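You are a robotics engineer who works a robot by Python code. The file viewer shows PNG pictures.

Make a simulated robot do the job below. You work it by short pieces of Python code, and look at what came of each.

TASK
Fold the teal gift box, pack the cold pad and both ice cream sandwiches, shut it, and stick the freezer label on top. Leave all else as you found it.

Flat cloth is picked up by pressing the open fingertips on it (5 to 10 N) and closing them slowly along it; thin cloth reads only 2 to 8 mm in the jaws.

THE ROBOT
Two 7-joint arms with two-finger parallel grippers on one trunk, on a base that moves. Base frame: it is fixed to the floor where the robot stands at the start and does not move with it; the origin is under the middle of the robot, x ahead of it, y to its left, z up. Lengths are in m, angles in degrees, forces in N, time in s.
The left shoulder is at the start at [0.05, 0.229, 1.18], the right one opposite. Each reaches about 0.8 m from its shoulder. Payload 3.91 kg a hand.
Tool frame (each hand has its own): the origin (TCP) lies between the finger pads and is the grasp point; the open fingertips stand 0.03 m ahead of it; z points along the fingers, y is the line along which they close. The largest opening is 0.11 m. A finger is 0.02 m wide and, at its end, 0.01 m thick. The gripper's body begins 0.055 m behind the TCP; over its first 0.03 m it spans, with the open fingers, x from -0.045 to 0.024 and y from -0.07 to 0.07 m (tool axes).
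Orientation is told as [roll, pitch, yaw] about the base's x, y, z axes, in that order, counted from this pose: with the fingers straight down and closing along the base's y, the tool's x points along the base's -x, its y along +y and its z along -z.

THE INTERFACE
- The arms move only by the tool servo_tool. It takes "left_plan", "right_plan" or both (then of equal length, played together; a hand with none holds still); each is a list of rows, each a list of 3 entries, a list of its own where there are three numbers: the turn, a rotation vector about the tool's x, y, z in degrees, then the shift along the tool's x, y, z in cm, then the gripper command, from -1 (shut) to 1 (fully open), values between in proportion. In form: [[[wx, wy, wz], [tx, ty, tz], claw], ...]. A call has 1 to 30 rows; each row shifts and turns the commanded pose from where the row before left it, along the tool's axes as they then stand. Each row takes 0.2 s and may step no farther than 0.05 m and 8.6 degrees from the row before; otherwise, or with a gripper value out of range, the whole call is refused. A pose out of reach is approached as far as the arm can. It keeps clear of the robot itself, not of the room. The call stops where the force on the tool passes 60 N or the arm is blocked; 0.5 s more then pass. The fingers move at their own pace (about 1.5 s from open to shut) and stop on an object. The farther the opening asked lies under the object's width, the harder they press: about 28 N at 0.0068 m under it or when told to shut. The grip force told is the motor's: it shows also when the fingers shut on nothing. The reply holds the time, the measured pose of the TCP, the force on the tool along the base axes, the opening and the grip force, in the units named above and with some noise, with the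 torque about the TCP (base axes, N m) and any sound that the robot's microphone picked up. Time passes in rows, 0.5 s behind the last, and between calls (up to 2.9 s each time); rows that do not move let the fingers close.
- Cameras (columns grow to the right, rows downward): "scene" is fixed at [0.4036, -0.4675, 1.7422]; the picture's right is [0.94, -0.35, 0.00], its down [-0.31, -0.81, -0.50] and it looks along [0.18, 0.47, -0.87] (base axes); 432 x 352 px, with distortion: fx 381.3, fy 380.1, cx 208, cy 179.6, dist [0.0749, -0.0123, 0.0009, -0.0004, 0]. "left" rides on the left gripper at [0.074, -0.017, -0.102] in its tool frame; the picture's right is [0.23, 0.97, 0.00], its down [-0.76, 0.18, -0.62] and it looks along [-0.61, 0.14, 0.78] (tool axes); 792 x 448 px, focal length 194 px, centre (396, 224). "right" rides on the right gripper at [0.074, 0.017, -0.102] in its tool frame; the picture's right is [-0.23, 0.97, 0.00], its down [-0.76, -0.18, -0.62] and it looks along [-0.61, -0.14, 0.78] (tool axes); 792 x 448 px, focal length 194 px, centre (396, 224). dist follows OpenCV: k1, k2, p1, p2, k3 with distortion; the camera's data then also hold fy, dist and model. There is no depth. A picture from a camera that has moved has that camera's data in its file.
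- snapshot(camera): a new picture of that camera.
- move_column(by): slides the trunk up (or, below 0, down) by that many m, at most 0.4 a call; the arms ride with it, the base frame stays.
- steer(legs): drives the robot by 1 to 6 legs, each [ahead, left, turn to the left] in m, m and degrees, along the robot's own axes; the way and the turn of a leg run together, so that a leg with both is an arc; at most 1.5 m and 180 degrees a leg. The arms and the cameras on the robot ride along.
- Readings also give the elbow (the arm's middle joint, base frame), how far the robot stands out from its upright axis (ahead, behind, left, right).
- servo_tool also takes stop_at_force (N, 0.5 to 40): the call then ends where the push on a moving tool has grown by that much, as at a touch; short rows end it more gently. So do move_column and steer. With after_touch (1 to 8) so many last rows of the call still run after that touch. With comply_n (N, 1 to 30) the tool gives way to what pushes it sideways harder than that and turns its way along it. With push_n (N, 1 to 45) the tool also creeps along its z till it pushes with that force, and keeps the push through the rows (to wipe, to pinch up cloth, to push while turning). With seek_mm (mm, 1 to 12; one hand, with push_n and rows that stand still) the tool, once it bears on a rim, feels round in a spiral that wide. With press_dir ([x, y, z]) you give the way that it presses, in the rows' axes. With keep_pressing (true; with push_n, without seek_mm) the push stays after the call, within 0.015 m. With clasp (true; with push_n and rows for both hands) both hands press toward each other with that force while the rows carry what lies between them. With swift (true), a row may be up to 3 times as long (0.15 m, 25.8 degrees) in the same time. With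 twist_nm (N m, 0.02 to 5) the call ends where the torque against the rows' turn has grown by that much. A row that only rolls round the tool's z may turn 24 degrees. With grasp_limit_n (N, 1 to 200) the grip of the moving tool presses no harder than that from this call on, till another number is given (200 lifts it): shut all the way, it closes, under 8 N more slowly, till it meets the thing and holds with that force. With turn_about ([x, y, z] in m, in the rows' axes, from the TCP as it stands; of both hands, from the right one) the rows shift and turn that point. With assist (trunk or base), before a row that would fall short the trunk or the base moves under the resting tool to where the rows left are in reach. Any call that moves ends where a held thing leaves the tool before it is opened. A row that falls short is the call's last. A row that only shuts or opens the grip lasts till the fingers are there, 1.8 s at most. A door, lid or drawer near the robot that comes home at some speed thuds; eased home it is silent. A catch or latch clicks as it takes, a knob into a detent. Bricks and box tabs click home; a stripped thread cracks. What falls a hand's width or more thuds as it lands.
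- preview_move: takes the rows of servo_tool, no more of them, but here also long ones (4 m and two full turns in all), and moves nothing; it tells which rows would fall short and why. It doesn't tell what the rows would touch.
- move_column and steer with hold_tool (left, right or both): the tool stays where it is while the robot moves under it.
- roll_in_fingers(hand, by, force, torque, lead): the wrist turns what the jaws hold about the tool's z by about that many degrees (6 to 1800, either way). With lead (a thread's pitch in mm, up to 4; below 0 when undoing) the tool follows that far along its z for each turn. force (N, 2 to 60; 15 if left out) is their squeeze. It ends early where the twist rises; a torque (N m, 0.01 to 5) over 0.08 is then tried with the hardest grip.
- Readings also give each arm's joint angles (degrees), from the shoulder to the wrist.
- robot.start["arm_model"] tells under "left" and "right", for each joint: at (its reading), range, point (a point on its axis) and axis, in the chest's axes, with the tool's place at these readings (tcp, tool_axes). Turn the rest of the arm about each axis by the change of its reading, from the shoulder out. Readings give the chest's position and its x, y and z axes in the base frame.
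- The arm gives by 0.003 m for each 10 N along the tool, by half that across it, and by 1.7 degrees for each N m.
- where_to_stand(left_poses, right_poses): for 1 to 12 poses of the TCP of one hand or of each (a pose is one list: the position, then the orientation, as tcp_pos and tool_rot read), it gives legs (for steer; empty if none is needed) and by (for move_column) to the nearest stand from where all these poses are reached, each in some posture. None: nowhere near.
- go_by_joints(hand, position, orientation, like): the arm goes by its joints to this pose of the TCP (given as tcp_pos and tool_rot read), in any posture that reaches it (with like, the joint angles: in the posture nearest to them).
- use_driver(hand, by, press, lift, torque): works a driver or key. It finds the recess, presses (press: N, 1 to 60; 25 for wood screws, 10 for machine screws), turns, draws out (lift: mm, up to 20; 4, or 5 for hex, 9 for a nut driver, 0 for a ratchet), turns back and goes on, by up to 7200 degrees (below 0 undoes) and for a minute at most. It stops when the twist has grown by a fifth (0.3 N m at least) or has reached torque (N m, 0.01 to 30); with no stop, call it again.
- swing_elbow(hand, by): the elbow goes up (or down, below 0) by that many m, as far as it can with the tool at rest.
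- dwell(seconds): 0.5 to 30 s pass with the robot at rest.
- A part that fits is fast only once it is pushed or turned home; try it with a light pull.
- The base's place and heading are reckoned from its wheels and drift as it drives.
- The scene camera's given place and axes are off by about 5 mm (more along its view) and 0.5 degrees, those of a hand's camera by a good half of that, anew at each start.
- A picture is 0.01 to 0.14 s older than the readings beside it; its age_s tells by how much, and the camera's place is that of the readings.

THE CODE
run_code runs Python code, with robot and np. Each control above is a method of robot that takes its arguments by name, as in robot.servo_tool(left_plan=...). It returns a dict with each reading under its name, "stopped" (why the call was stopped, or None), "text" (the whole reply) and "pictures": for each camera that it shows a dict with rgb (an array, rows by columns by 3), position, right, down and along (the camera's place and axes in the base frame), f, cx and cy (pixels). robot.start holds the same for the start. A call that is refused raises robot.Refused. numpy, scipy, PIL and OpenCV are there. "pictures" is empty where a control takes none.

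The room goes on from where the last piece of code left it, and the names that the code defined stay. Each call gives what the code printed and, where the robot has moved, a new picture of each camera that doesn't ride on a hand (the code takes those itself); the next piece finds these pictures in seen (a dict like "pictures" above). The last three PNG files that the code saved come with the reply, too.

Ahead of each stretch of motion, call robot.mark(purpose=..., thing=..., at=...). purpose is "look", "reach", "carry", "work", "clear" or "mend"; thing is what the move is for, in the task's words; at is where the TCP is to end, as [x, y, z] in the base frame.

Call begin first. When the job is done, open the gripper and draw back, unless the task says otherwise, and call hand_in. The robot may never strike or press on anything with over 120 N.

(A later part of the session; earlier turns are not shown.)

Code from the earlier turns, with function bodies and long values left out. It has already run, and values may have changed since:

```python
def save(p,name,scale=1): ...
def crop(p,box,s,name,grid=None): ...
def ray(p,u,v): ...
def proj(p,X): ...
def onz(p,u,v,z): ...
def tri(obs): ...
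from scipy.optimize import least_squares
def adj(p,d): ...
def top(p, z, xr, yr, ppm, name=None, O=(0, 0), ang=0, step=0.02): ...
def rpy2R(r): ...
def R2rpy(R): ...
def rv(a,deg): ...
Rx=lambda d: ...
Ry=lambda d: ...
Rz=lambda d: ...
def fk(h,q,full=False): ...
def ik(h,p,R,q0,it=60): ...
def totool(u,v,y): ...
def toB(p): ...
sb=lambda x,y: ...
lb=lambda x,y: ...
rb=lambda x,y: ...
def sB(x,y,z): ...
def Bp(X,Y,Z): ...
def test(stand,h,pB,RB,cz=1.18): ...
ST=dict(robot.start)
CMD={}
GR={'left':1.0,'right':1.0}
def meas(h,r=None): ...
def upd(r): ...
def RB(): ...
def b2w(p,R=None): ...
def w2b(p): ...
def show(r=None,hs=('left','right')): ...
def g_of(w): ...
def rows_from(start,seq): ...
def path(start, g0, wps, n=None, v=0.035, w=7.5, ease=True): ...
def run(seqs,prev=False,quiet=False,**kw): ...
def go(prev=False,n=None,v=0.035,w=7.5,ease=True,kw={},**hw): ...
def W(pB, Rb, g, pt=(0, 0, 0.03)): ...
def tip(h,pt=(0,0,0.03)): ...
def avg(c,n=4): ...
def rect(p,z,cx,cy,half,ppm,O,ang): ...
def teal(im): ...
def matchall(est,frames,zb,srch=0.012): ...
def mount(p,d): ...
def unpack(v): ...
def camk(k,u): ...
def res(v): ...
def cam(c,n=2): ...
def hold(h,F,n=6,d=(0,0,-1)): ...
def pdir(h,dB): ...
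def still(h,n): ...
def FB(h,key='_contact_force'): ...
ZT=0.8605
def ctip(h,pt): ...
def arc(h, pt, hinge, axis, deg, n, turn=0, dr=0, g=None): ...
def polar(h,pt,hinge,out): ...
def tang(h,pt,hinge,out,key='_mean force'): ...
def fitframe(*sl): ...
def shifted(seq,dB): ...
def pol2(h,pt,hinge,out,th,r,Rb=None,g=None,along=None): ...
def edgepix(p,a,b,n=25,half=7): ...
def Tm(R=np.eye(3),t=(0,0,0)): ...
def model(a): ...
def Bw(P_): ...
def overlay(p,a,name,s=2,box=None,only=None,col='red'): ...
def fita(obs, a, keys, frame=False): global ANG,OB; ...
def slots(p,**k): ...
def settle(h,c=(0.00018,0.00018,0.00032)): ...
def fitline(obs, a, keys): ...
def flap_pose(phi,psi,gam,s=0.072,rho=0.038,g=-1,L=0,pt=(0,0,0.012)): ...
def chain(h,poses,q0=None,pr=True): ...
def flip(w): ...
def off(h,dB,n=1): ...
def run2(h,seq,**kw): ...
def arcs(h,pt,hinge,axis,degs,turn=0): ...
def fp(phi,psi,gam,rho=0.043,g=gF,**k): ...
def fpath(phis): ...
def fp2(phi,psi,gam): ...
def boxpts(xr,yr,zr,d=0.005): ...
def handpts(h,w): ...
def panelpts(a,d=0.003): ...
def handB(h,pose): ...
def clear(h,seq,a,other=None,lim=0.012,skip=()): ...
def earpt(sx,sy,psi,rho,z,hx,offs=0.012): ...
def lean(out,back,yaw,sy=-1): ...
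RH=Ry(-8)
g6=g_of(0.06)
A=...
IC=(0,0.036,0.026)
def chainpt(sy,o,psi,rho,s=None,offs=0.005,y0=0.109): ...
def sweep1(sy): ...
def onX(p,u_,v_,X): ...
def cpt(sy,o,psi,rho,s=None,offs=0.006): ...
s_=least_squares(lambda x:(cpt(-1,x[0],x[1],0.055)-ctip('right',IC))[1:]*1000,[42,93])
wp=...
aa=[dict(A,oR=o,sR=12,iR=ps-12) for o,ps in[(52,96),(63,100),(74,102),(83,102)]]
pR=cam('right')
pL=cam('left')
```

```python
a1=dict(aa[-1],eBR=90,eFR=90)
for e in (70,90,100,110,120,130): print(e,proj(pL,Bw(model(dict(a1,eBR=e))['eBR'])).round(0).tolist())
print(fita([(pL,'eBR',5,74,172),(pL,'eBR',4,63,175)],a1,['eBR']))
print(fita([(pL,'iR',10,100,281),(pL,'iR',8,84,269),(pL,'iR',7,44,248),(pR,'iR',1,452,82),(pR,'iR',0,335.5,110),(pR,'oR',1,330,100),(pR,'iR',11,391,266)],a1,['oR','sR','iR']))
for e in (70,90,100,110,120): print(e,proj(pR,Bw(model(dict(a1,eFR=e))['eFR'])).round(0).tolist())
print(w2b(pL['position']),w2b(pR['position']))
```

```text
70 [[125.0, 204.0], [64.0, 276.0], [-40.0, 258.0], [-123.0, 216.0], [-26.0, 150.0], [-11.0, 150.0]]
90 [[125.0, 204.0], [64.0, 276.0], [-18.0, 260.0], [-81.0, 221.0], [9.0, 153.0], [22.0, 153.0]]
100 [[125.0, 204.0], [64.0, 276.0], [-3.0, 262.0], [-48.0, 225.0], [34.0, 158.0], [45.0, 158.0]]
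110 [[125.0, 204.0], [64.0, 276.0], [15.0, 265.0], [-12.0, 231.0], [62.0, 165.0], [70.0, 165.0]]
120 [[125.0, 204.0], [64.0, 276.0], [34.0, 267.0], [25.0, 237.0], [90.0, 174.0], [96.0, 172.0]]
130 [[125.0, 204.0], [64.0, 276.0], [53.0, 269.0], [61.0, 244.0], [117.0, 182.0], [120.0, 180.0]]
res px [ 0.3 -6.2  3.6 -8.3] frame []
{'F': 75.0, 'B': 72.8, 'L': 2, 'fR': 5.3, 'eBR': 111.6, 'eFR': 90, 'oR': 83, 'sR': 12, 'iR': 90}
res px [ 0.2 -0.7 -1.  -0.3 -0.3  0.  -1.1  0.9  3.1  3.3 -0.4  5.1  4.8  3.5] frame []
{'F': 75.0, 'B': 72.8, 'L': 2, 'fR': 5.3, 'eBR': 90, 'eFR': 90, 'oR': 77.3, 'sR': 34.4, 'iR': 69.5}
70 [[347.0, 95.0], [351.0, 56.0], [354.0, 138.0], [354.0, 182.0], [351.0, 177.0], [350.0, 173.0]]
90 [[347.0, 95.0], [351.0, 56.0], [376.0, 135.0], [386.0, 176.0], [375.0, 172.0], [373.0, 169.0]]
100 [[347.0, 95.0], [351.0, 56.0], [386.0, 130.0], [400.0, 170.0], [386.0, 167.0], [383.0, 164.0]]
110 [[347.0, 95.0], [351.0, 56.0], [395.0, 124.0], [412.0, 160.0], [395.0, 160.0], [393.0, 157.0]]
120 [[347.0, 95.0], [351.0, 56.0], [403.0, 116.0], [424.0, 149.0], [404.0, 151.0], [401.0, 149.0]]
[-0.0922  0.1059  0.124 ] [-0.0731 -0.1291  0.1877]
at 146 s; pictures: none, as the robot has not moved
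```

```python
def fork(sy,PI,PO,X=0.0,back=0):
    # pad corners of the inner and the outer finger as (|Y|,Z)
    PI,PO=np.array(PI,float),np.array(PO,float);d=PI-PO;w=np.linalg.norm(d);lam=np.degrees(np.arctan2(d[1],-d[0]));m=(PI+PO)/2
    return W((X,sy*m[0],m[1]),lean(lam,back,0,sy),g_of(w))
def forkw(sy,PI,Yo,w,X=0.0):
    dy=Yo-PI[0];return fork(sy,PI,(Yo,PI[1]-np.sqrt(max(w*w-dy*dy,0))),X)
wp=[forkw(-1,(.0705,.084),.1235,.06),forkw(-1,(.076,.0955),.1218,.06),forkw(-1,(.0745,.0957),.1205,.06),forkw(-1,(.063,.096),.1108,.06)]
for w_ in wp: print('I',w2b(w_[0]+w_[1]@[0,.03,.03]).round(4),'O',w2b(w_[0]+w_[1]@[0,-.03,.03]).round(4),R2rpy(RB().T@w_[1]).round(1),w_[2])
aa=[dict(A,oR=o,sR=34,iR=ab-o-34) for o,ab in[(77,170),(79,155),(80,155),(90,155)]]
clear('right',wp,aa,other=(*meas('left'),1))
chain('right',wp)
robot.mark(purpose='mend',thing='teal gift box: free the back ear and stand the right outer wall upright',at=[float(x) for x in wp[-1][0]])
r=go(right=wp,v=0.006,w=3.5)
pR=cam('right');pL=cam('left')
save(pR,'r.png',1.5);overlay(pL,dict(aa[-1],eBR=87,eFR=87),'o.png',4,(0,90,200,330));overlay(pR,dict(aa[-1],eBR=87,eFR=87),'o2.png',3,(300,0,620,280))
print(FB('right'))
```

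```text
I [ 0.     -0.0705  0.084 ] O [ 0.     -0.1235  0.0559] [28.  0.  0.] 0.09090909090909083
I [ 0.     -0.076   0.0955] O [ 0.     -0.1218  0.0567] [40.2  0.   0. ] 0.09090909090909083
I [ 0.     -0.0745  0.0957] O [ 0.     -0.1205  0.0572] [39.9  0.   0. ] 0.09090909090909083
I [ 0.    -0.063  0.096] O [ 0.     -0.1108  0.0597] [37.2  0.   0. ] 0.09090909090909083
0 [ 0.    -0.097  0.07 ] ['fing-eFR 9', 'fing-eBR 11', 'fing-oR 3', 'fing-sR 6', 'fing-iR 2']
1 [ 0.    -0.099  0.076] ['fing-eFR 9', 'fing-eBR 11', 'fing-oR 3', 'fing-sR 8', 'fing-iR 2']
2 [ 0.    -0.098  0.076] ['fing-eFR 9', 'fing-eBR 11', 'fing-oR 3', 'fing-sR 8', 'fing-iR 2']
3 [ 0.    -0.087  0.078] ['fing-eFR 8', 'fing-oR 3', 'fing-sR 8', 'fing-iR 2']
[  71   23  -72   86  -92   76 -127] err 0.000 tcp [ 0.    -0.111  0.096] wrist [ 0.   -0.2   0.26] elbow [-0.19 -0.43  0.23] cam [-0.07 -0.14  0.19]
[  66   28  -69   87  -84   68 -135] err 0.000 tcp [ 0.    -0.118  0.099] wrist [ 0.   -0.24  0.24] elbow [-0.21 -0.45  0.21] cam [-0.07 -0.17  0.19]
[  68   28  -71   87  -83   67 -135] err 0.000 tcp [ 0.    -0.117  0.099] wrist [ 0.   -0.24  0.25] elbow [-0.21 -0.45  0.22] cam [-0.07 -0.17  0.19]
[  71   26  -74   87  -84   67 -132] err 0.000 tcp [-0.    -0.105  0.102] wrist [ 0.   -0.22  0.25] elbow [-0.2  -0.44  0.23] cam [-0.07 -0.15  0.19]
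right aim-meas mm [-0.5 -0.3 -0.9]
right B [ 0.0005 -0.1047  0.1027] rpyB [36.9  0.1 -0.1] F_B [-0.1 -1.4  0.4] open 0.06 gf 0.8 q [  61   22  -60   87  -94   77 -131]
t 148.8 stopped None chest [0.0896, 0.0888, 1.1771] ["right joints allow a turn about the tool's z of: [320.0, -40.0]"]
[-0.14 -1.42  0.4 ]
at 149 s; pictures: scene, r.png, o.png, o2.png
```

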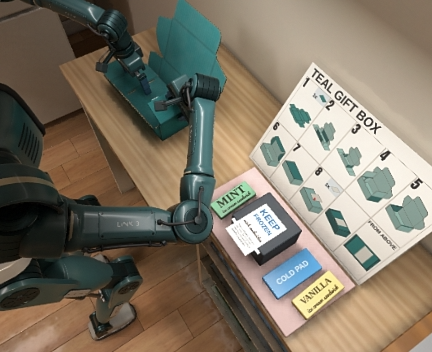

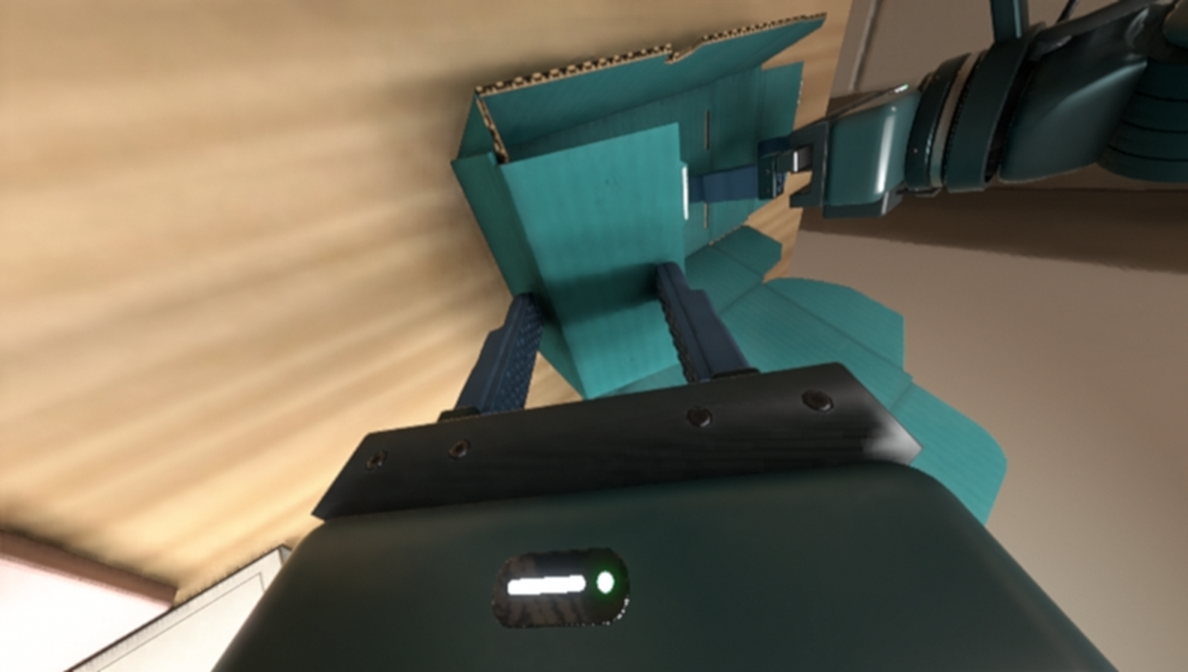

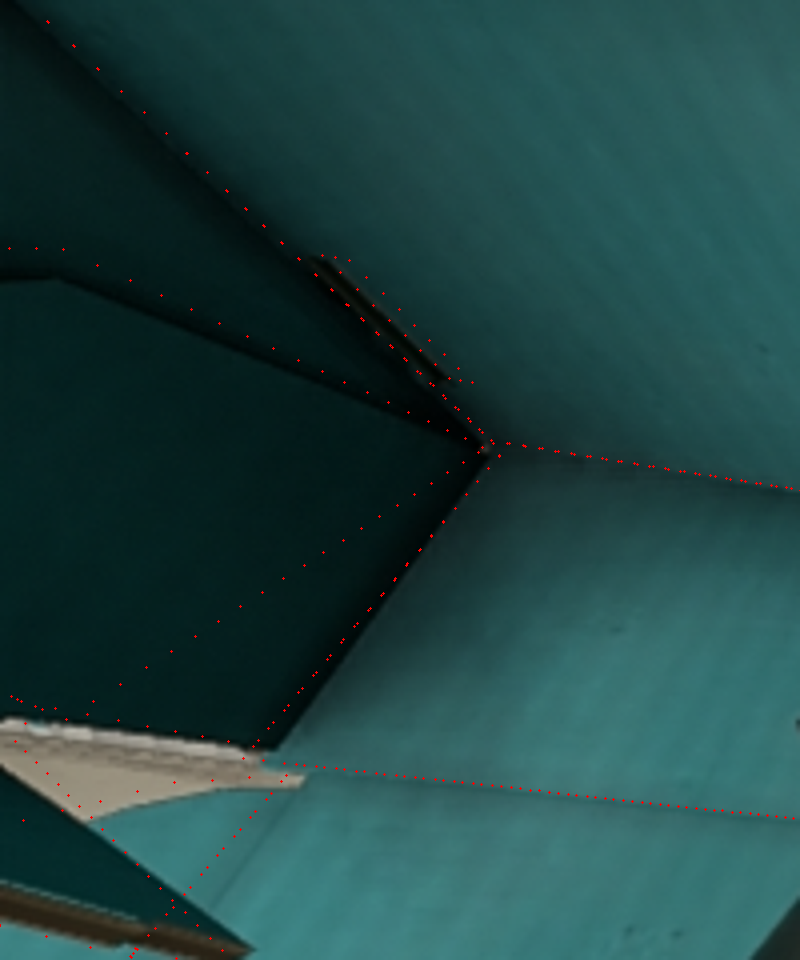

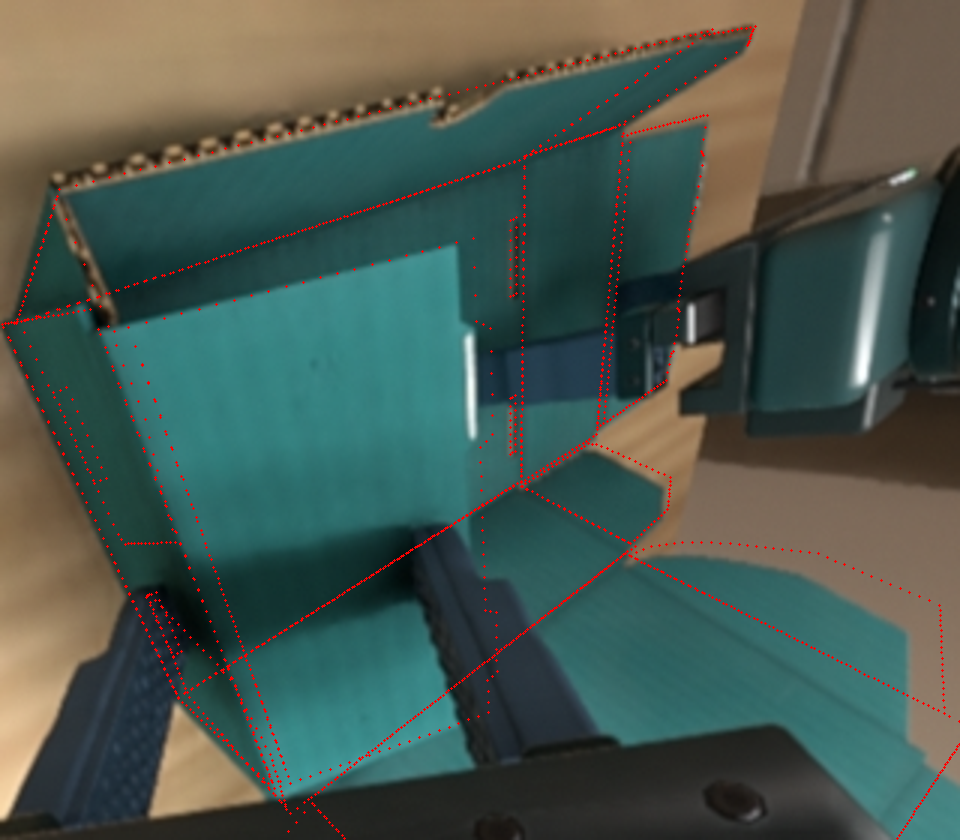

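```python
crop(pR,(295,45,385,135),10,'c.png',grid=10)
g=(np.clip((pL['rgb']/255.)**0.5*1.1,0,1)*255).astype(np.uint8)
crop(g,(0,140,140,345),6,'c2.png',grid=20)
a1=dict(aa[-1],eBR=87,eFR=87)
print(fita([(pL,'iR',10,62,328),(pR,'iR',1,452.5,82),(pR,'iR',0,335,110),(pR,'oR',1,327,103),(pR,'iR',11,391,266)],a1,['oR','sR','iR']))
print(tip('right',(0,.03,.03)),tip('right',(0,-.03,.03)))
```

```text
res px [-0.5  0.2 -2.2 -0.4  1.   1.8  0.4  1.1  2.6 -1.4] frame []
{'F': 75.0, 'B': 72.8, 'L': 2, 'fR': 5.3, 'eBR': 87, 'eFR': 87, 'oR': 88.6, 'sR': 7.1, 'iR': 62.9}
[ 0.0006 -0.0627  0.0967] [ 0.0004 -0.1107  0.0607]
at 149 s; pictures: c.png, c2.png
```

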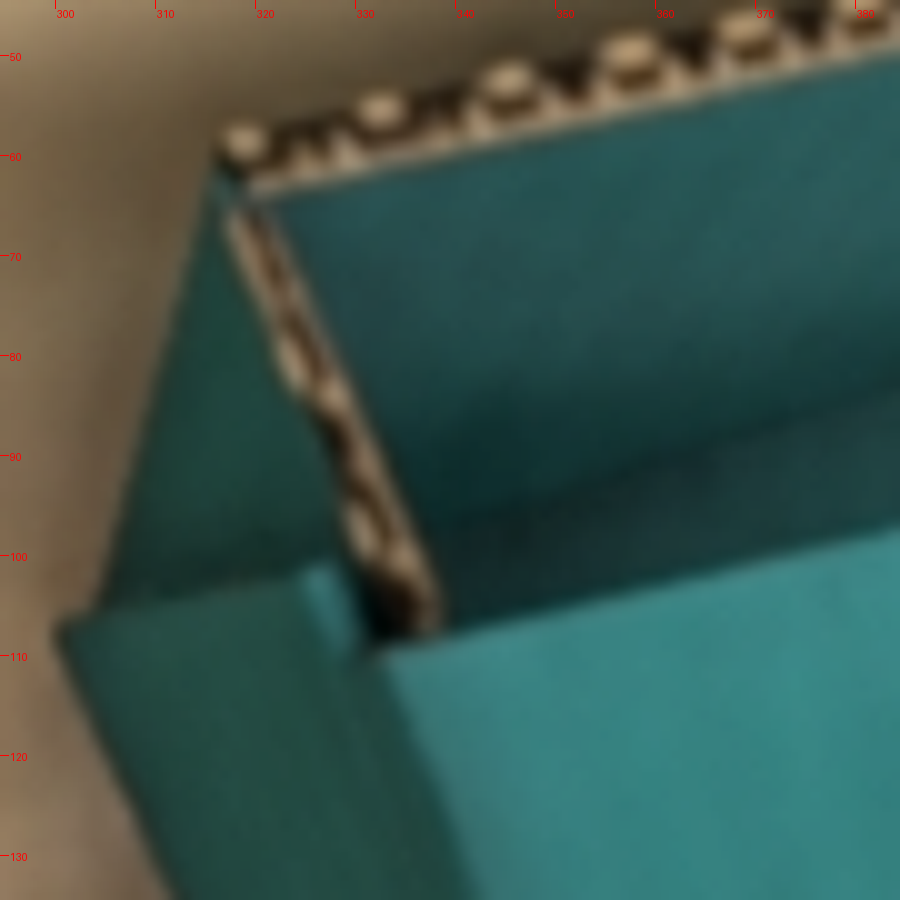

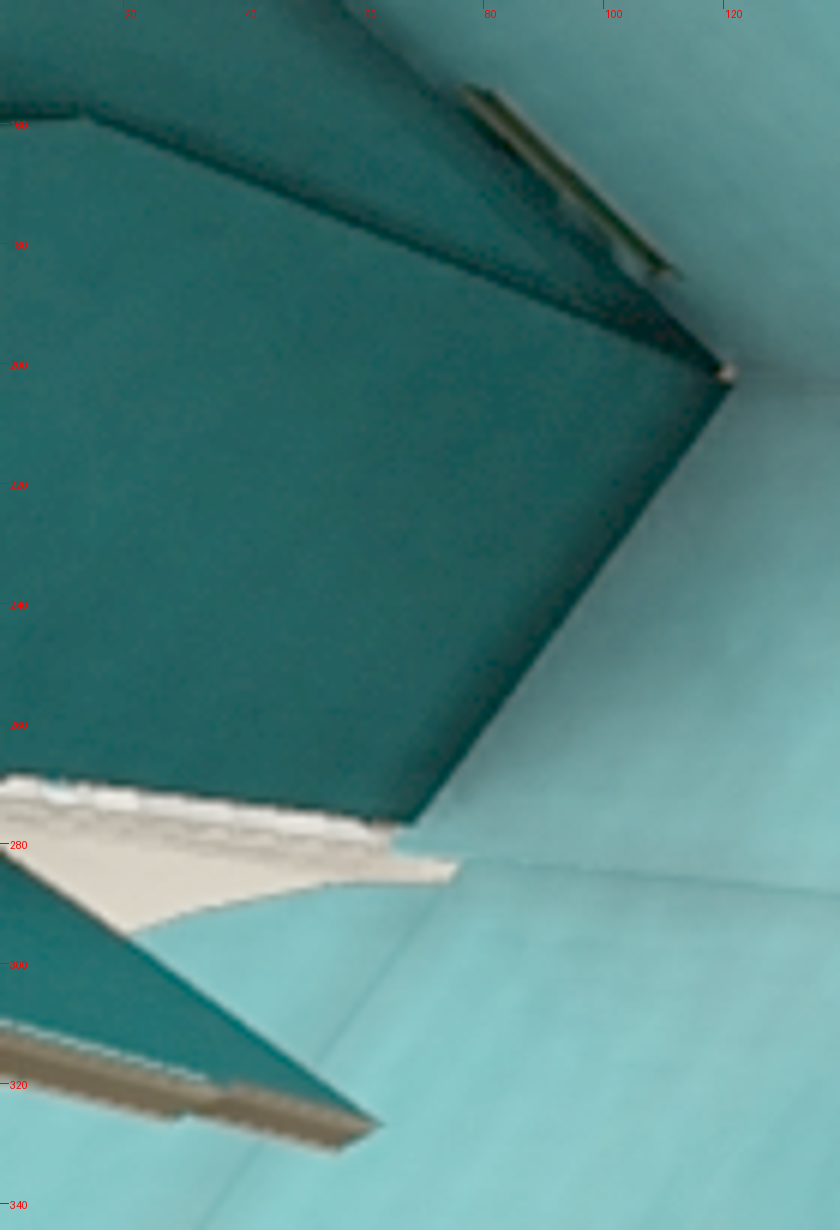

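```python
def foldrows(sy,ths,lams,w0,Yo=0.110,rho=0.050,X=0.0):
    seq=[];w=w0
    for th,lam in zip(ths,lams):
        Cy=np.interp(-th,[-25,0,25,50,70,90],[.1085,.1075,.106,.105,.104,.103])+(Yo-.110);Cz=np.interp(-th,[-25,0,25,50,70,90],[.0755,.0753,.0748,.074,.073,.072])
        t,l=np.radians(th),np.radians(lam);PI=np.array([Cy-rho*np.cos(t)+.001*np.sin(t),Cz+rho*np.sin(t)+.001*np.cos(t)])
        wd=(Yo-PI[0])/np.cos(l)
        if abs(wd-w)>=0.0031: w=wd
        PI[0]=Yo-w*np.cos(l);seq.append(fork(sy,PI,(Yo,PI[1]-w*np.sin(l)),X))
    return seq
seq=foldrows(-1,[23,19,14,8,2,-4,-10,-16,-22,-28,-33,-36],[36,34.5,32,29,26,23,20,17,14,11.5,9.5,8.5],0.06)
for w_ in seq:
    ww=(w_[2]+1)*.055;print('I',w2b(w_[0]+w_[1]@[0,ww/2,.03]).round(4),'O',w2b(w_[0]+w_[1]@[0,-ww/2,.03]).round(4),round(ww,4))
robot.mark(purpose='work',thing='teal gift box: fold the right inner wall down over the ears',at=[float(x) for x in seq[-1][0]])
r=run({'right':seq+[seq[-1]]*2})
pR=cam('right');pL=cam('left')
a1=dict(A,eBR=88,eFR=88,oR=90,sR=30,iR=96)
save(pL,'l.png',1.5);overlay(pR,a1,'o2.png',3,(280,0,600,280));save(pR,'r.png',1.5)
print(FB('right','_mean force'),FB('right','_torque'))
```

```text
I [-0.     -0.0615  0.0959] O [-0.     -0.11    0.0607] 0.06
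I [-0.     -0.0606  0.0927] O [-0.     -0.11    0.0587] 0.06
I [-0.     -0.0591  0.0885] O [-0.     -0.11    0.0567] 0.06
I [ 0.     -0.0575  0.0833] O [ 0.     -0.11    0.0542] 0.06
I [-0.     -0.0561  0.0781] O [-0.     -0.11    0.0518] 0.06
I [ 0.     -0.0548  0.0727] O [ 0.     -0.11    0.0493] 0.06
I [ 0.     -0.0575  0.0674] O [-0.     -0.11    0.0483] 0.0559
I [ 0.     -0.0566  0.0622] O [ 0.     -0.11    0.0458] 0.0559
I [-0.     -0.0594  0.0571] O [ 0.     -0.11    0.0445] 0.0521
I [ 0.     -0.0589  0.0521] O [ 0.     -0.11    0.0417] 0.0521
I [ 0.     -0.0632  0.0482] O [-0.     -0.11    0.0403] 0.0474
I [-0.     -0.0631  0.0459] O [ 0.     -0.11    0.0389] 0.0474
right aim-meas mm [ -0.2  -1.7 -17.7]
right B [ 0.0002 -0.0893  0.0897] rpyB [10.7 -0.7  0.2] F_B [-0.5 -1.9 31.3] open 0.0509 gf 10.4 q [  72   11  -73   80 -104   90 -121]
t 151.6 stopped None chest [0.0891, 0.0873, 1.1782] ["right joints allow a turn about the tool's z of: [310.0, -50.0]"]
[-1.91 -1.67 32.07] [ 1.03  0.13 -0.02]
at 152 s; pictures: scene, l.png, o2.png, r.png
```

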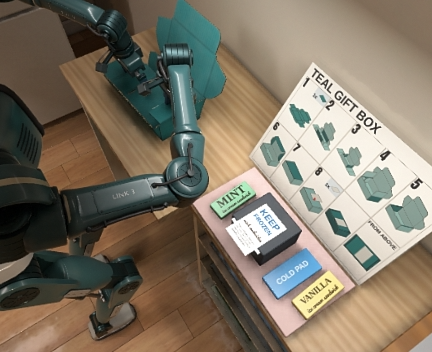

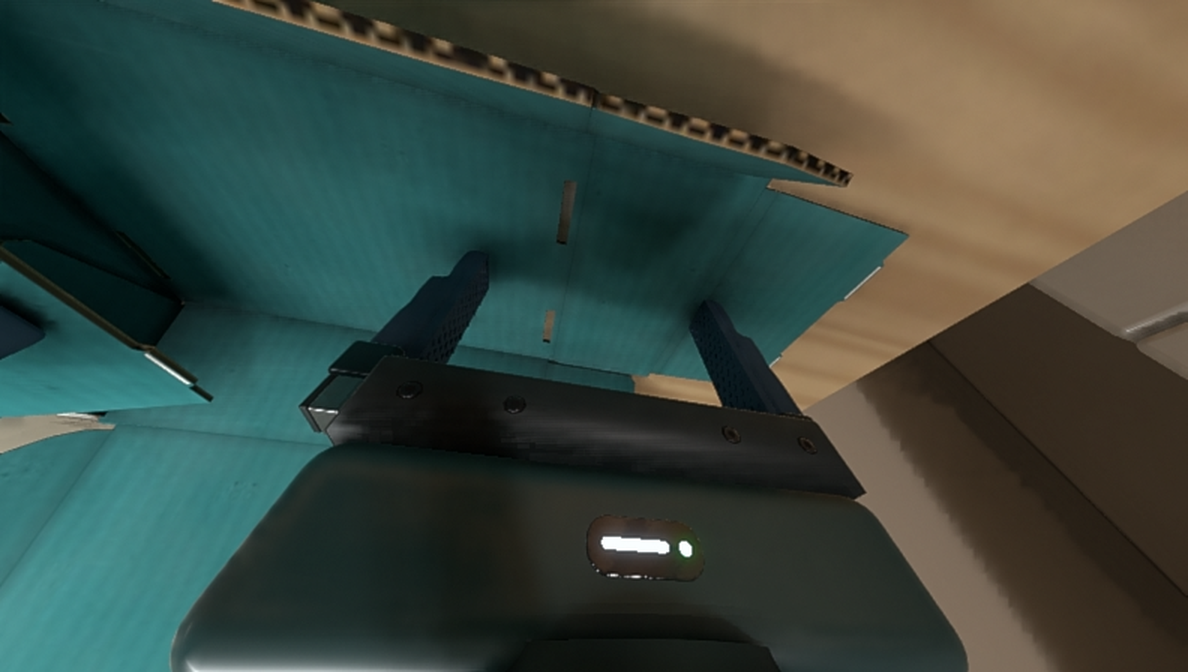

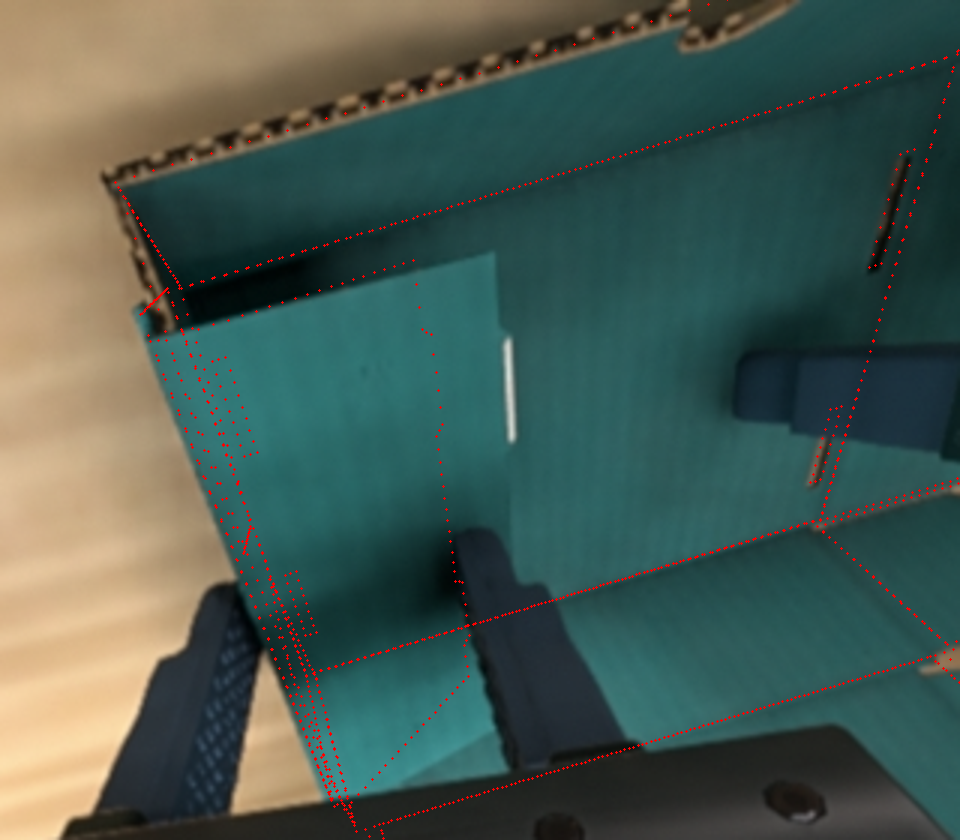

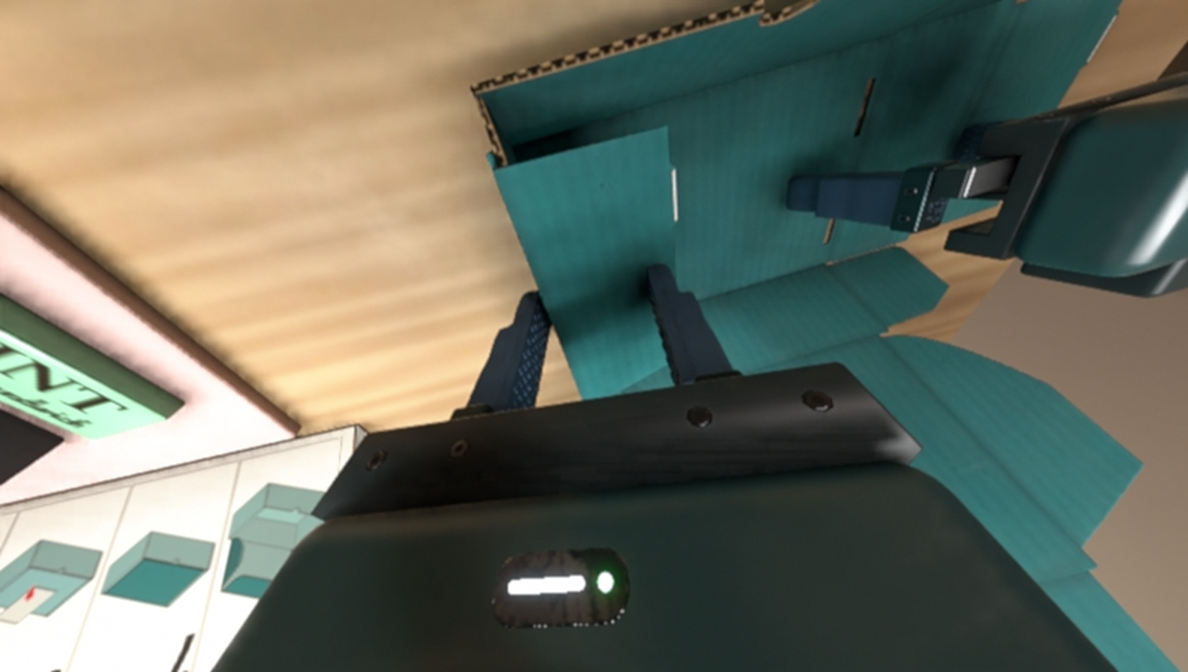

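```python
pLj,pRj=pL,pR
seq=foldrows(-1,[-26,-16,-7,2,10,17,22],[12.5,17,22,26,30,33.5,36],0.0474)
print([round((s[2]+1)*.055,4) for s in seq])
robot.mark(purpose='mend',thing='teal gift box: take the load off the right inner wall',at=[float(x) for x in seq[-1][0]])
r=run({'right':seq})
gam=lambda p:(np.clip((p['rgb']/255.)**0.5*1.1,0,1)*255).astype(np.uint8)
crop(gam(pLj),(0,140,160,300),6,'c2.png',grid=20)
crop(gam(pRj),(300,45,400,135),9,'c.png',grid=10)
pR=cam('right');pL=cam('left');crop(gam(pL),(0,140,160,345),5,'c3.png',grid=20)
```

```text
[0.0506, 0.0542, 0.0542, 0.0582, 0.0582, 0.0582, 0.0582]
right aim-meas mm [0.5 0.5 0.5]
right B [-0.0005 -0.1046  0.1018] rpyB [35.7 -0.2 -0. ] F_B [0.5 0.3 1. ] open 0.0579 gf 0.5 q [  62   22  -60   87  -95   78 -130]
t 154.0 stopped None chest [0.0903, 0.0885, 1.1763] ["right joints allow a turn about the tool's z of: [320.0, -40.0]"]
at 154 s; pictures: scene, c2.png, c.png, c3.png
```

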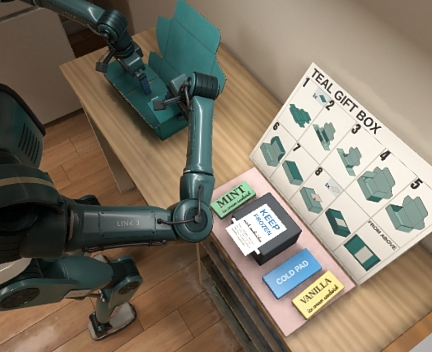

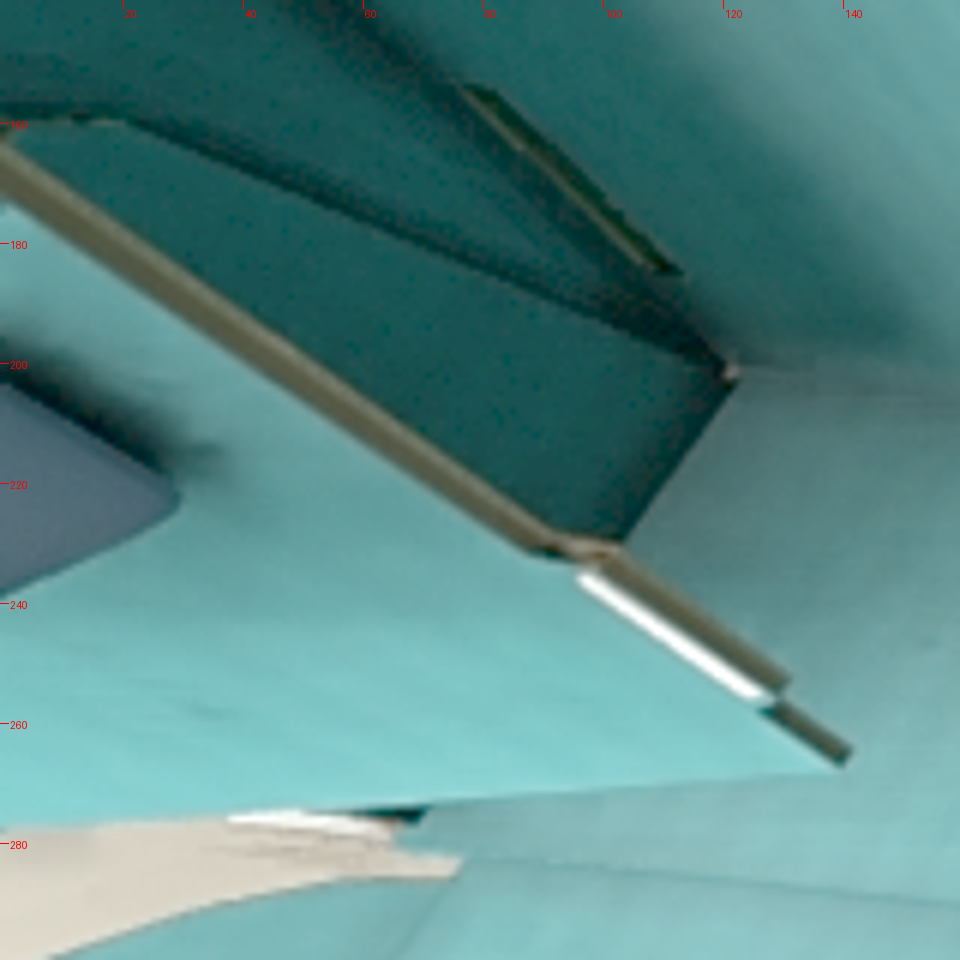

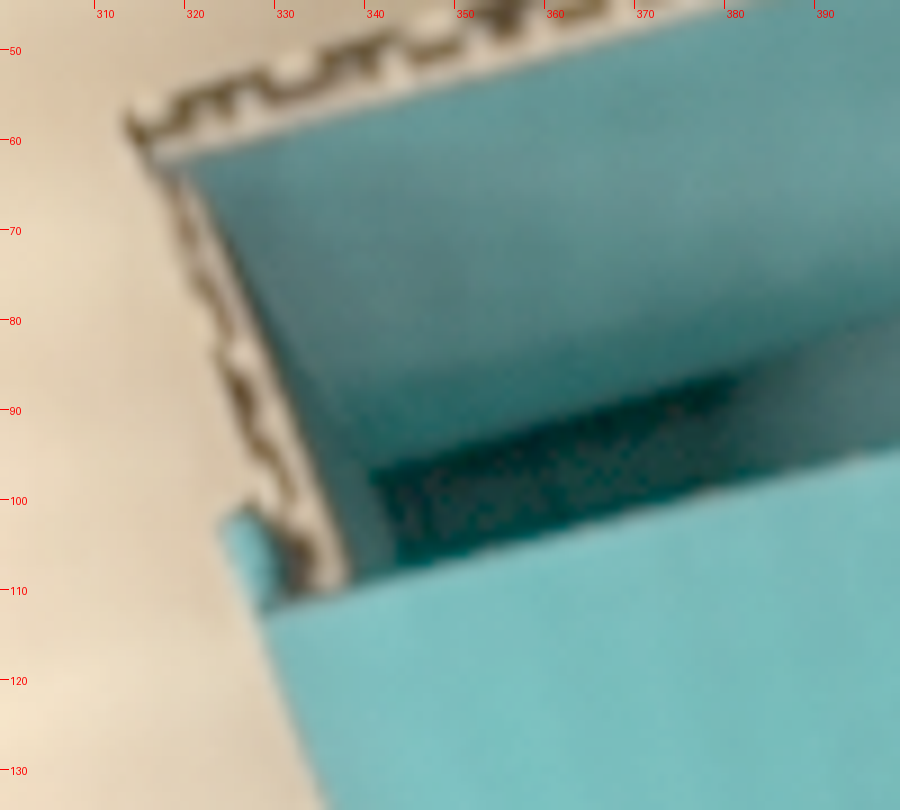

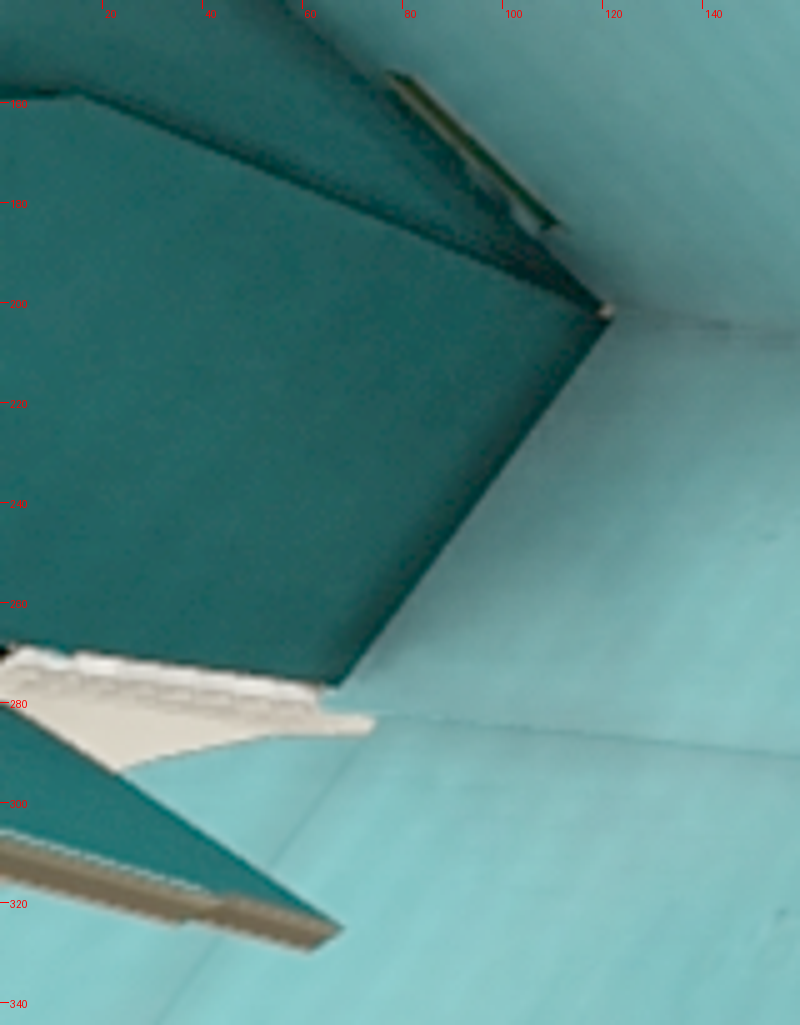

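```python
CMD['right']=meas('right')
wp=[W((0,-0.102,0.105),lean(22,2,0,-1),g6),W((0,-0.1,0.142),lean(6,5,0,-1),g6),W((0,-0.075,0.135),lean(0,7,0,-1),g_of(0.05)),W((0,-0.06,0.1),RH,g_of(0.045))]
robot.mark(purpose='clear',thing='teal gift box: right side flap',at=[float(x) for x in wp[-1][0]])
r=go(right=wp,v=0.022)
pR=cam('right');pL=cam('left');a1=dict(A,oR=45,sR=5,iR=55)
overlay(pR,a1,'o2.png',2);overlay(pL,a1,'o.png',4,(0,90,200,330))
```

```text
right aim-meas mm [-0.9 -0.5 -0.3]
right B [-0.0033 -0.0595  0.13  ] rpyB [ 0.  -7.8  0.2] F_B [ 0.3 -0.3  0.1] open 0.0449 gf 0.1 q [  81    3  -78   80 -109   97 -112]
t 157.2 stopped None chest [0.0903, 0.0886, 1.1762] ["right joints allow a turn about the tool's z of: [290.0, -60.0]"]
at 157 s; pictures: scene, o2.png, o.png
```

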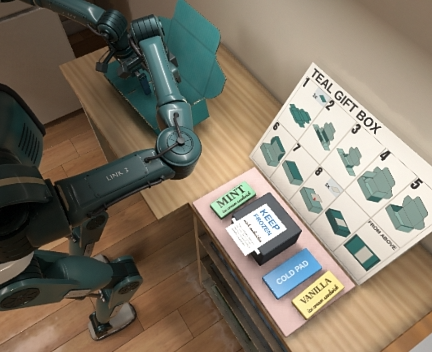

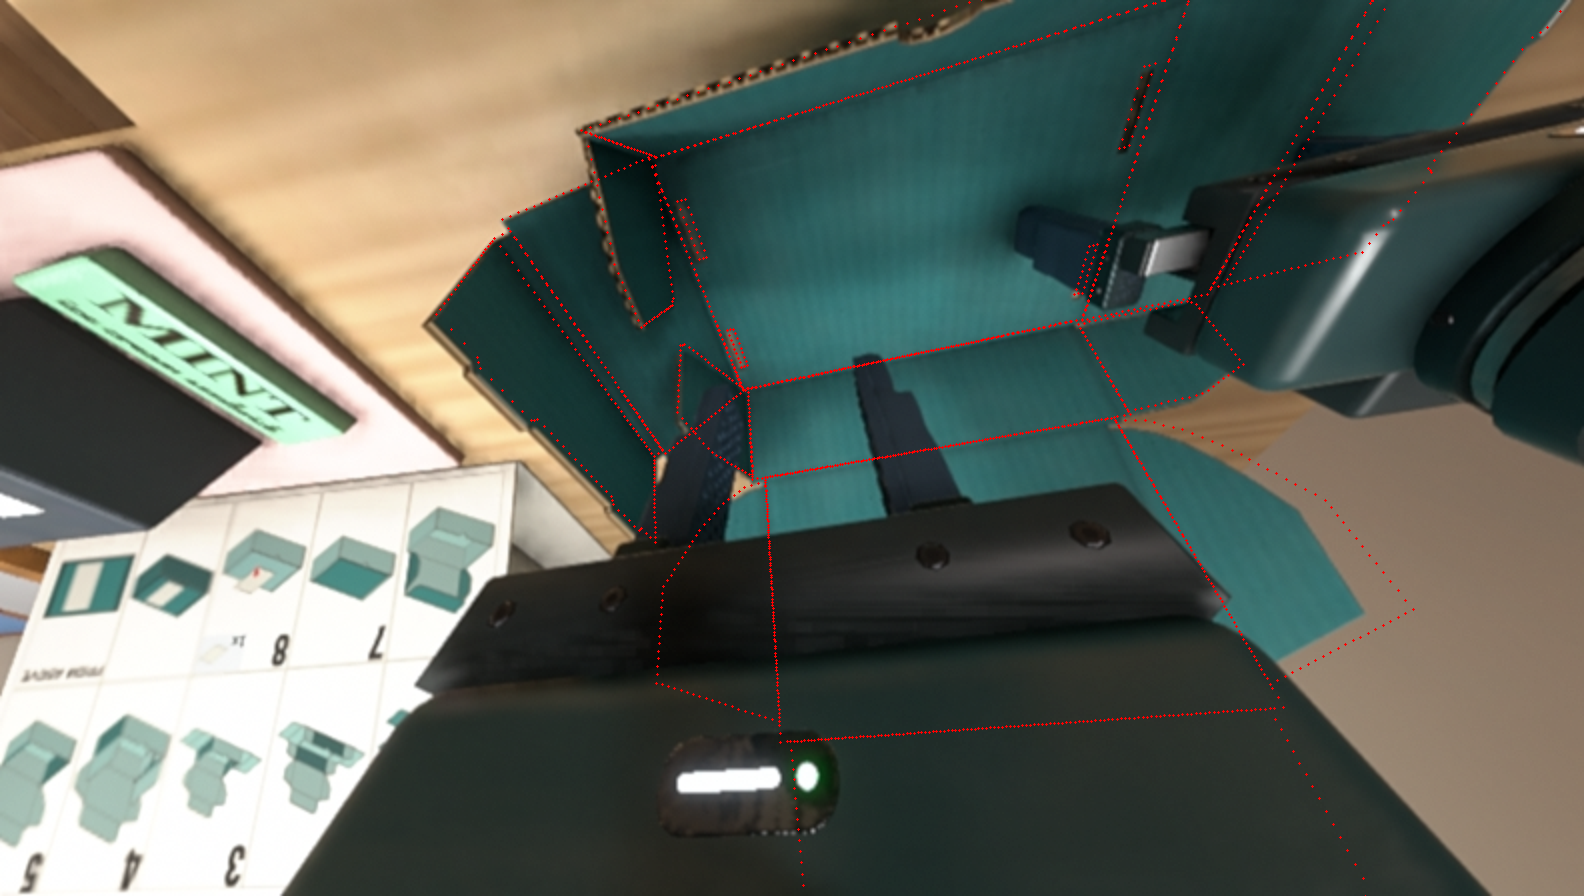

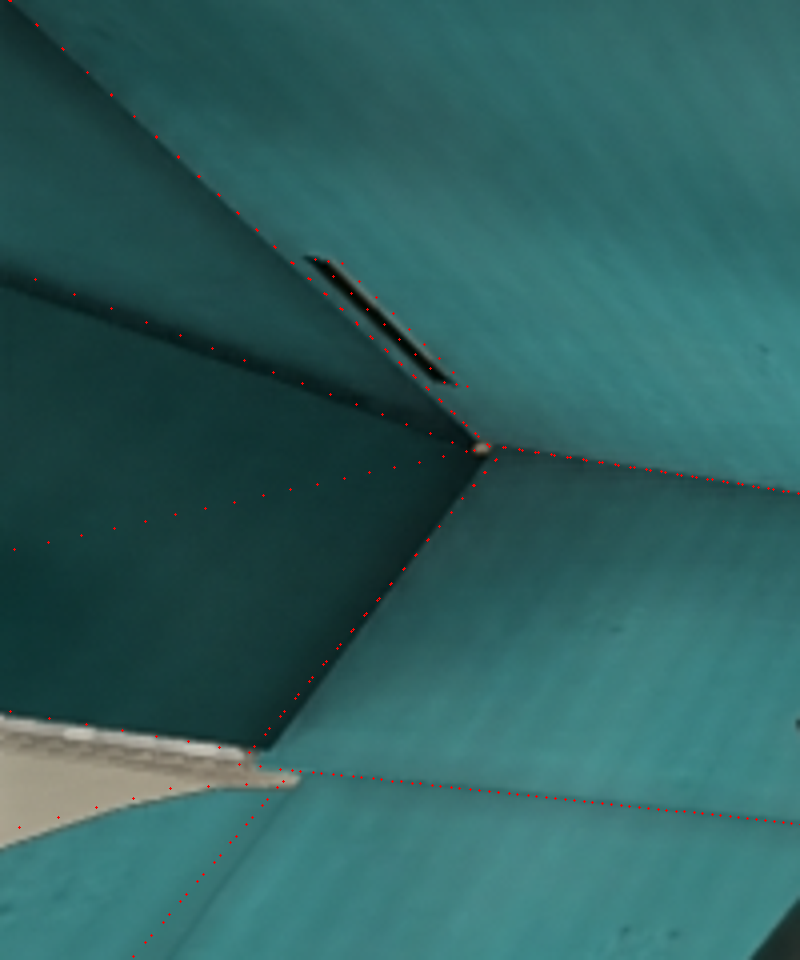

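```python
A.update(oR=45,sR=5,iR=55)
wr=[W((0.003,-0.06,0.007),RH,g_of(0.045))]
robot.mark(purpose='reach',thing='teal gift box: base',at=[float(x) for x in wr[-1][0]])
go(right=wr,v=0.028)
robot.mark(purpose='work',thing='teal gift box: hold the base down',at=[float(x) for x in wr[-1][0]])
hold('right',26,4);settle('right')
LE=lambda o,b,y:lean(o,b,-y,1)
other=(*meas('right'),g_of(0.045))
w1=[W((0.0,0.135,0.03),LE(8,8,0),0.4),W((0.0,0.18,0.05),LE(25,5,-20),-0.6),W((0.04,0.205,0.045),LE(45,0,-45),-1),W((0.09,0.195,0.035),LE(53,0,-58),-1),W((0.098,0.17,0.029),LE(52,0,-58),-1),W(earpt(1,1,-10,0.051,0.027,0.075),LE(51,0,-56),-1)]
ebl=[(5,.051,.027,.073,51,3,-52),(20,.05,.026,.071,50,8,-48),(35,.048,.025,.070,47,14,-43),(50,.045,.024,.070,42,18,-38),(62,.044,.022,.071,37,20,-32),(74,.043,.021,.071,33,21,-26),(86,.043,.02,.072,29,20,-20),(98,.042,.018,.073,26,18,-14),(110,.042,.017,.074,24,16,-9),(122,.042,.017,.075,22,14,-4),(134,.042,.017,.076,21,12,0)]
w2=[W(earpt(1,1,ps,rho,z,hx),LE(o,b,y),-1) for ps,rho,z,hx,o,b,y in ebl]
settle('left')
s1=path(CMD['left'],GR['left'],w1);print(len(s1));clear('left',s1,A,other=other)
clear('left',w2,[dict(A,eBL=e[0],B=84 if e[0]<80 else 76) for e in ebl],other=other,skip=[('fing','eBL')])
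q=chain('left',w1+w2[::3])
print('hold');chain('left',[W((0,0.16,0.09),lean(30,0,45,1),0),W((0,0.11,0.075),lean(72,0,90,1),0)],q0=q)
```

```text
right aim-meas mm [-2.2 -1.3  0. ]
right B [ 0.001  -0.0587  0.0367] rpyB [ 0.  -7.8  0.2] F_B [ 0.2  0.9 -0.5] open 0.0449 gf 0.0 q [  72    3  -83   76 -116   88 -113]
t 158.8 stopped None chest [0.0907, 0.0894, 1.1779] ["right joints allow a turn about the tool's z of: [310.0, -60.0]"]
right aim-meas mm [-0.6 -1.2  3.7]
right B [-0.0006 -0.0588  0.033 ] rpyB [-0.1 -8.2  0.2] F_B [-2.  -5.8 27.5] open 0.0449 gf 0.0 q [  72    3  -84   76 -116   88 -114]
t 159.8 stopped None chest [0.0887, 0.0879, 1.1775] ["right joints allow a turn about the tool's z of: [310.0, -60.0]"]
15
0 [0.002 0.126 0.006] ['fing-base 5', 'fing-oL 2', 'fing-sL 2', 'fing-iL 2', 'fing-table 2']
1 [0.001 0.131 0.024] []
2 [-0.001  0.141  0.035] []
3 [-0.002  0.153  0.042] []
4 [-0.002  0.167  0.047] []
5 [-0.001  0.178  0.05 ] []
6 [0.003 0.187 0.05 ] []
7 [0.01  0.195 0.05 ] []
8 [0.02  0.201 0.048] []
9 [0.031 0.204 0.046] []
10 [0.045 0.205 0.044] []
11 [0.07  0.201 0.039] []
12 [0.094 0.191 0.033] []
13 [0.098 0.164 0.028] ['fing-eBL 7']
14 [0.096 0.153 0.027] ['fing-eBL 3']
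0 [0.081 0.156 0.027] []
1 [0.065 0.156 0.026] []
2 [0.052 0.151 0.025] []
3 [0.043 0.143 0.024] []
4 [0.038 0.136 0.022] []
5 [0.033 0.128 0.021] []
6 [0.03  0.119 0.02 ] []
7 [0.03  0.111 0.018] ['fing-oL 11', 'fing-table 11']
8 [0.03  0.101 0.017] ['fing-base 10', 'fing-oL 10', 'fing-table 11']
9 [0.033 0.092 0.017] ['fing-base 10', 'fing-table 11']
10 [0.037 0.084 0.017] ['fing-base 11', 'fing-table 11']
[  80   59  -91  107  -99   71 -125] err 0.000 tcp [-0.004  0.139  0.059] wrist [-0.03  0.17  0.25] elbow [-0.22  0.39  0.29] cam [-0.09  0.13  0.15]
[  73   71  -81  100  -78   66 -129] err 0.000 tcp [-0.003  0.193  0.077] wrist [-0.02  0.27  0.25] elbow [-0.27  0.43  0.28] cam [-0.07  0.2   0.18]
[  64   64  -74   73  -53   74 -133] err 0.000 tcp [0.04  0.226 0.066] wrist [0.04 0.36 0.2 ] elbow [-0.25  0.41  0.26] cam [-0.    0.25  0.18]
[  63   50  -70   49  -48   82 -130] err 0.000 tcp [0.09  0.219 0.053] wrist [0.09 0.37 0.17] elbow [-0.2   0.36  0.23] cam [0.07 0.26 0.17]
[  63   48  -68   50  -51   79 -127] err 0.000 tcp [0.098 0.194 0.047] wrist [0.1  0.34 0.16] elbow [-0.2   0.35  0.22] cam [0.07 0.23 0.17]
[  62   48  -67   54  -54   77 -126] err 0.000 tcp [0.096 0.176 0.046] wrist [0.1  0.32 0.17] elbow [-0.2   0.35  0.22] cam [0.07 0.21 0.17]
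[  57   53  -63   64  -55   72 -127] err 0.000 tcp [0.079 0.18  0.046] wrist [0.07 0.33 0.17] elbow [-0.22  0.37  0.22] cam [0.04 0.21 0.16]
[  49   68  -63   97  -74   45 -119] err 0.000 tcp [0.034 0.162 0.045] wrist [-0.02  0.28  0.18] elbow [-0.28  0.42  0.24] cam [-0.04  0.17  0.15]
[  56   66  -70  107 -100   49 -112] err 0.000 tcp [0.02  0.133 0.045] wrist [-0.05  0.22  0.2 ] elbow [-0.27  0.42  0.24] cam [-0.08  0.13  0.13]
[  64   57  -75  103 -102   60 -124] err 0.000 tcp [0.026 0.103 0.044] wrist [-0.02  0.17  0.21] elbow [-0.23  0.39  0.24] cam [-0.07  0.11  0.13]
hold
[  68   67  -69   97  -72   76 -104] err 0.000 tcp [0.    0.175 0.116] wrist [-0.    0.27  0.28] elbow [-0.26  0.42  0.27] cam [-0.04  0.17  0.24]
[ 47  64 -63  83 -30  65 -98] err 0.000 tcp [-0.     0.139  0.084] wrist [-0.    0.32  0.14] elbow [-0.27  0.41  0.22] cam [0.02 0.21 0.19]
at 160 s; pictures: scene
```

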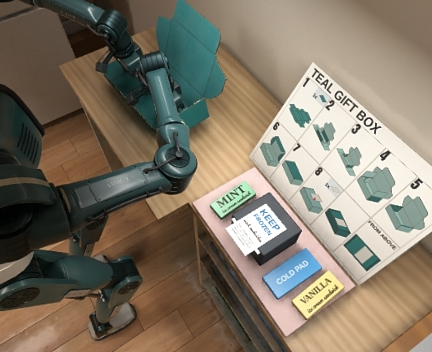

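```python
pS=cam('scene',3);pR=cam('right');pL=cam('left')
for u_,v_ in [(82,107),(42,124),(60,66),(150,29)]: print((u_,v_),w2b(onz(pS,u_,v_,0.0)).round(2),w2b(onz(pS,u_,v_,ZT)).round(2))
overlay(pS,A,'s.png',5,(0,0,260,200));overlay(pR,A,'o2.png',2);overlay(pL,A,'o.png',2)
```

```text
(82, 107) [-0.01  0.96 -0.86] [-0.18  0.14  0.  ]
(42, 124) [-0.25  0.98 -0.86] [-0.3   0.16  0.  ]
(60, 66) [ 0.05  1.34 -0.86] [-0.15  0.33  0.  ]
(150, 29) [ 0.69  1.28 -0.86] [0.17 0.3  0.  ]
at 160 s; pictures: s.png, o2.png, o.png
```

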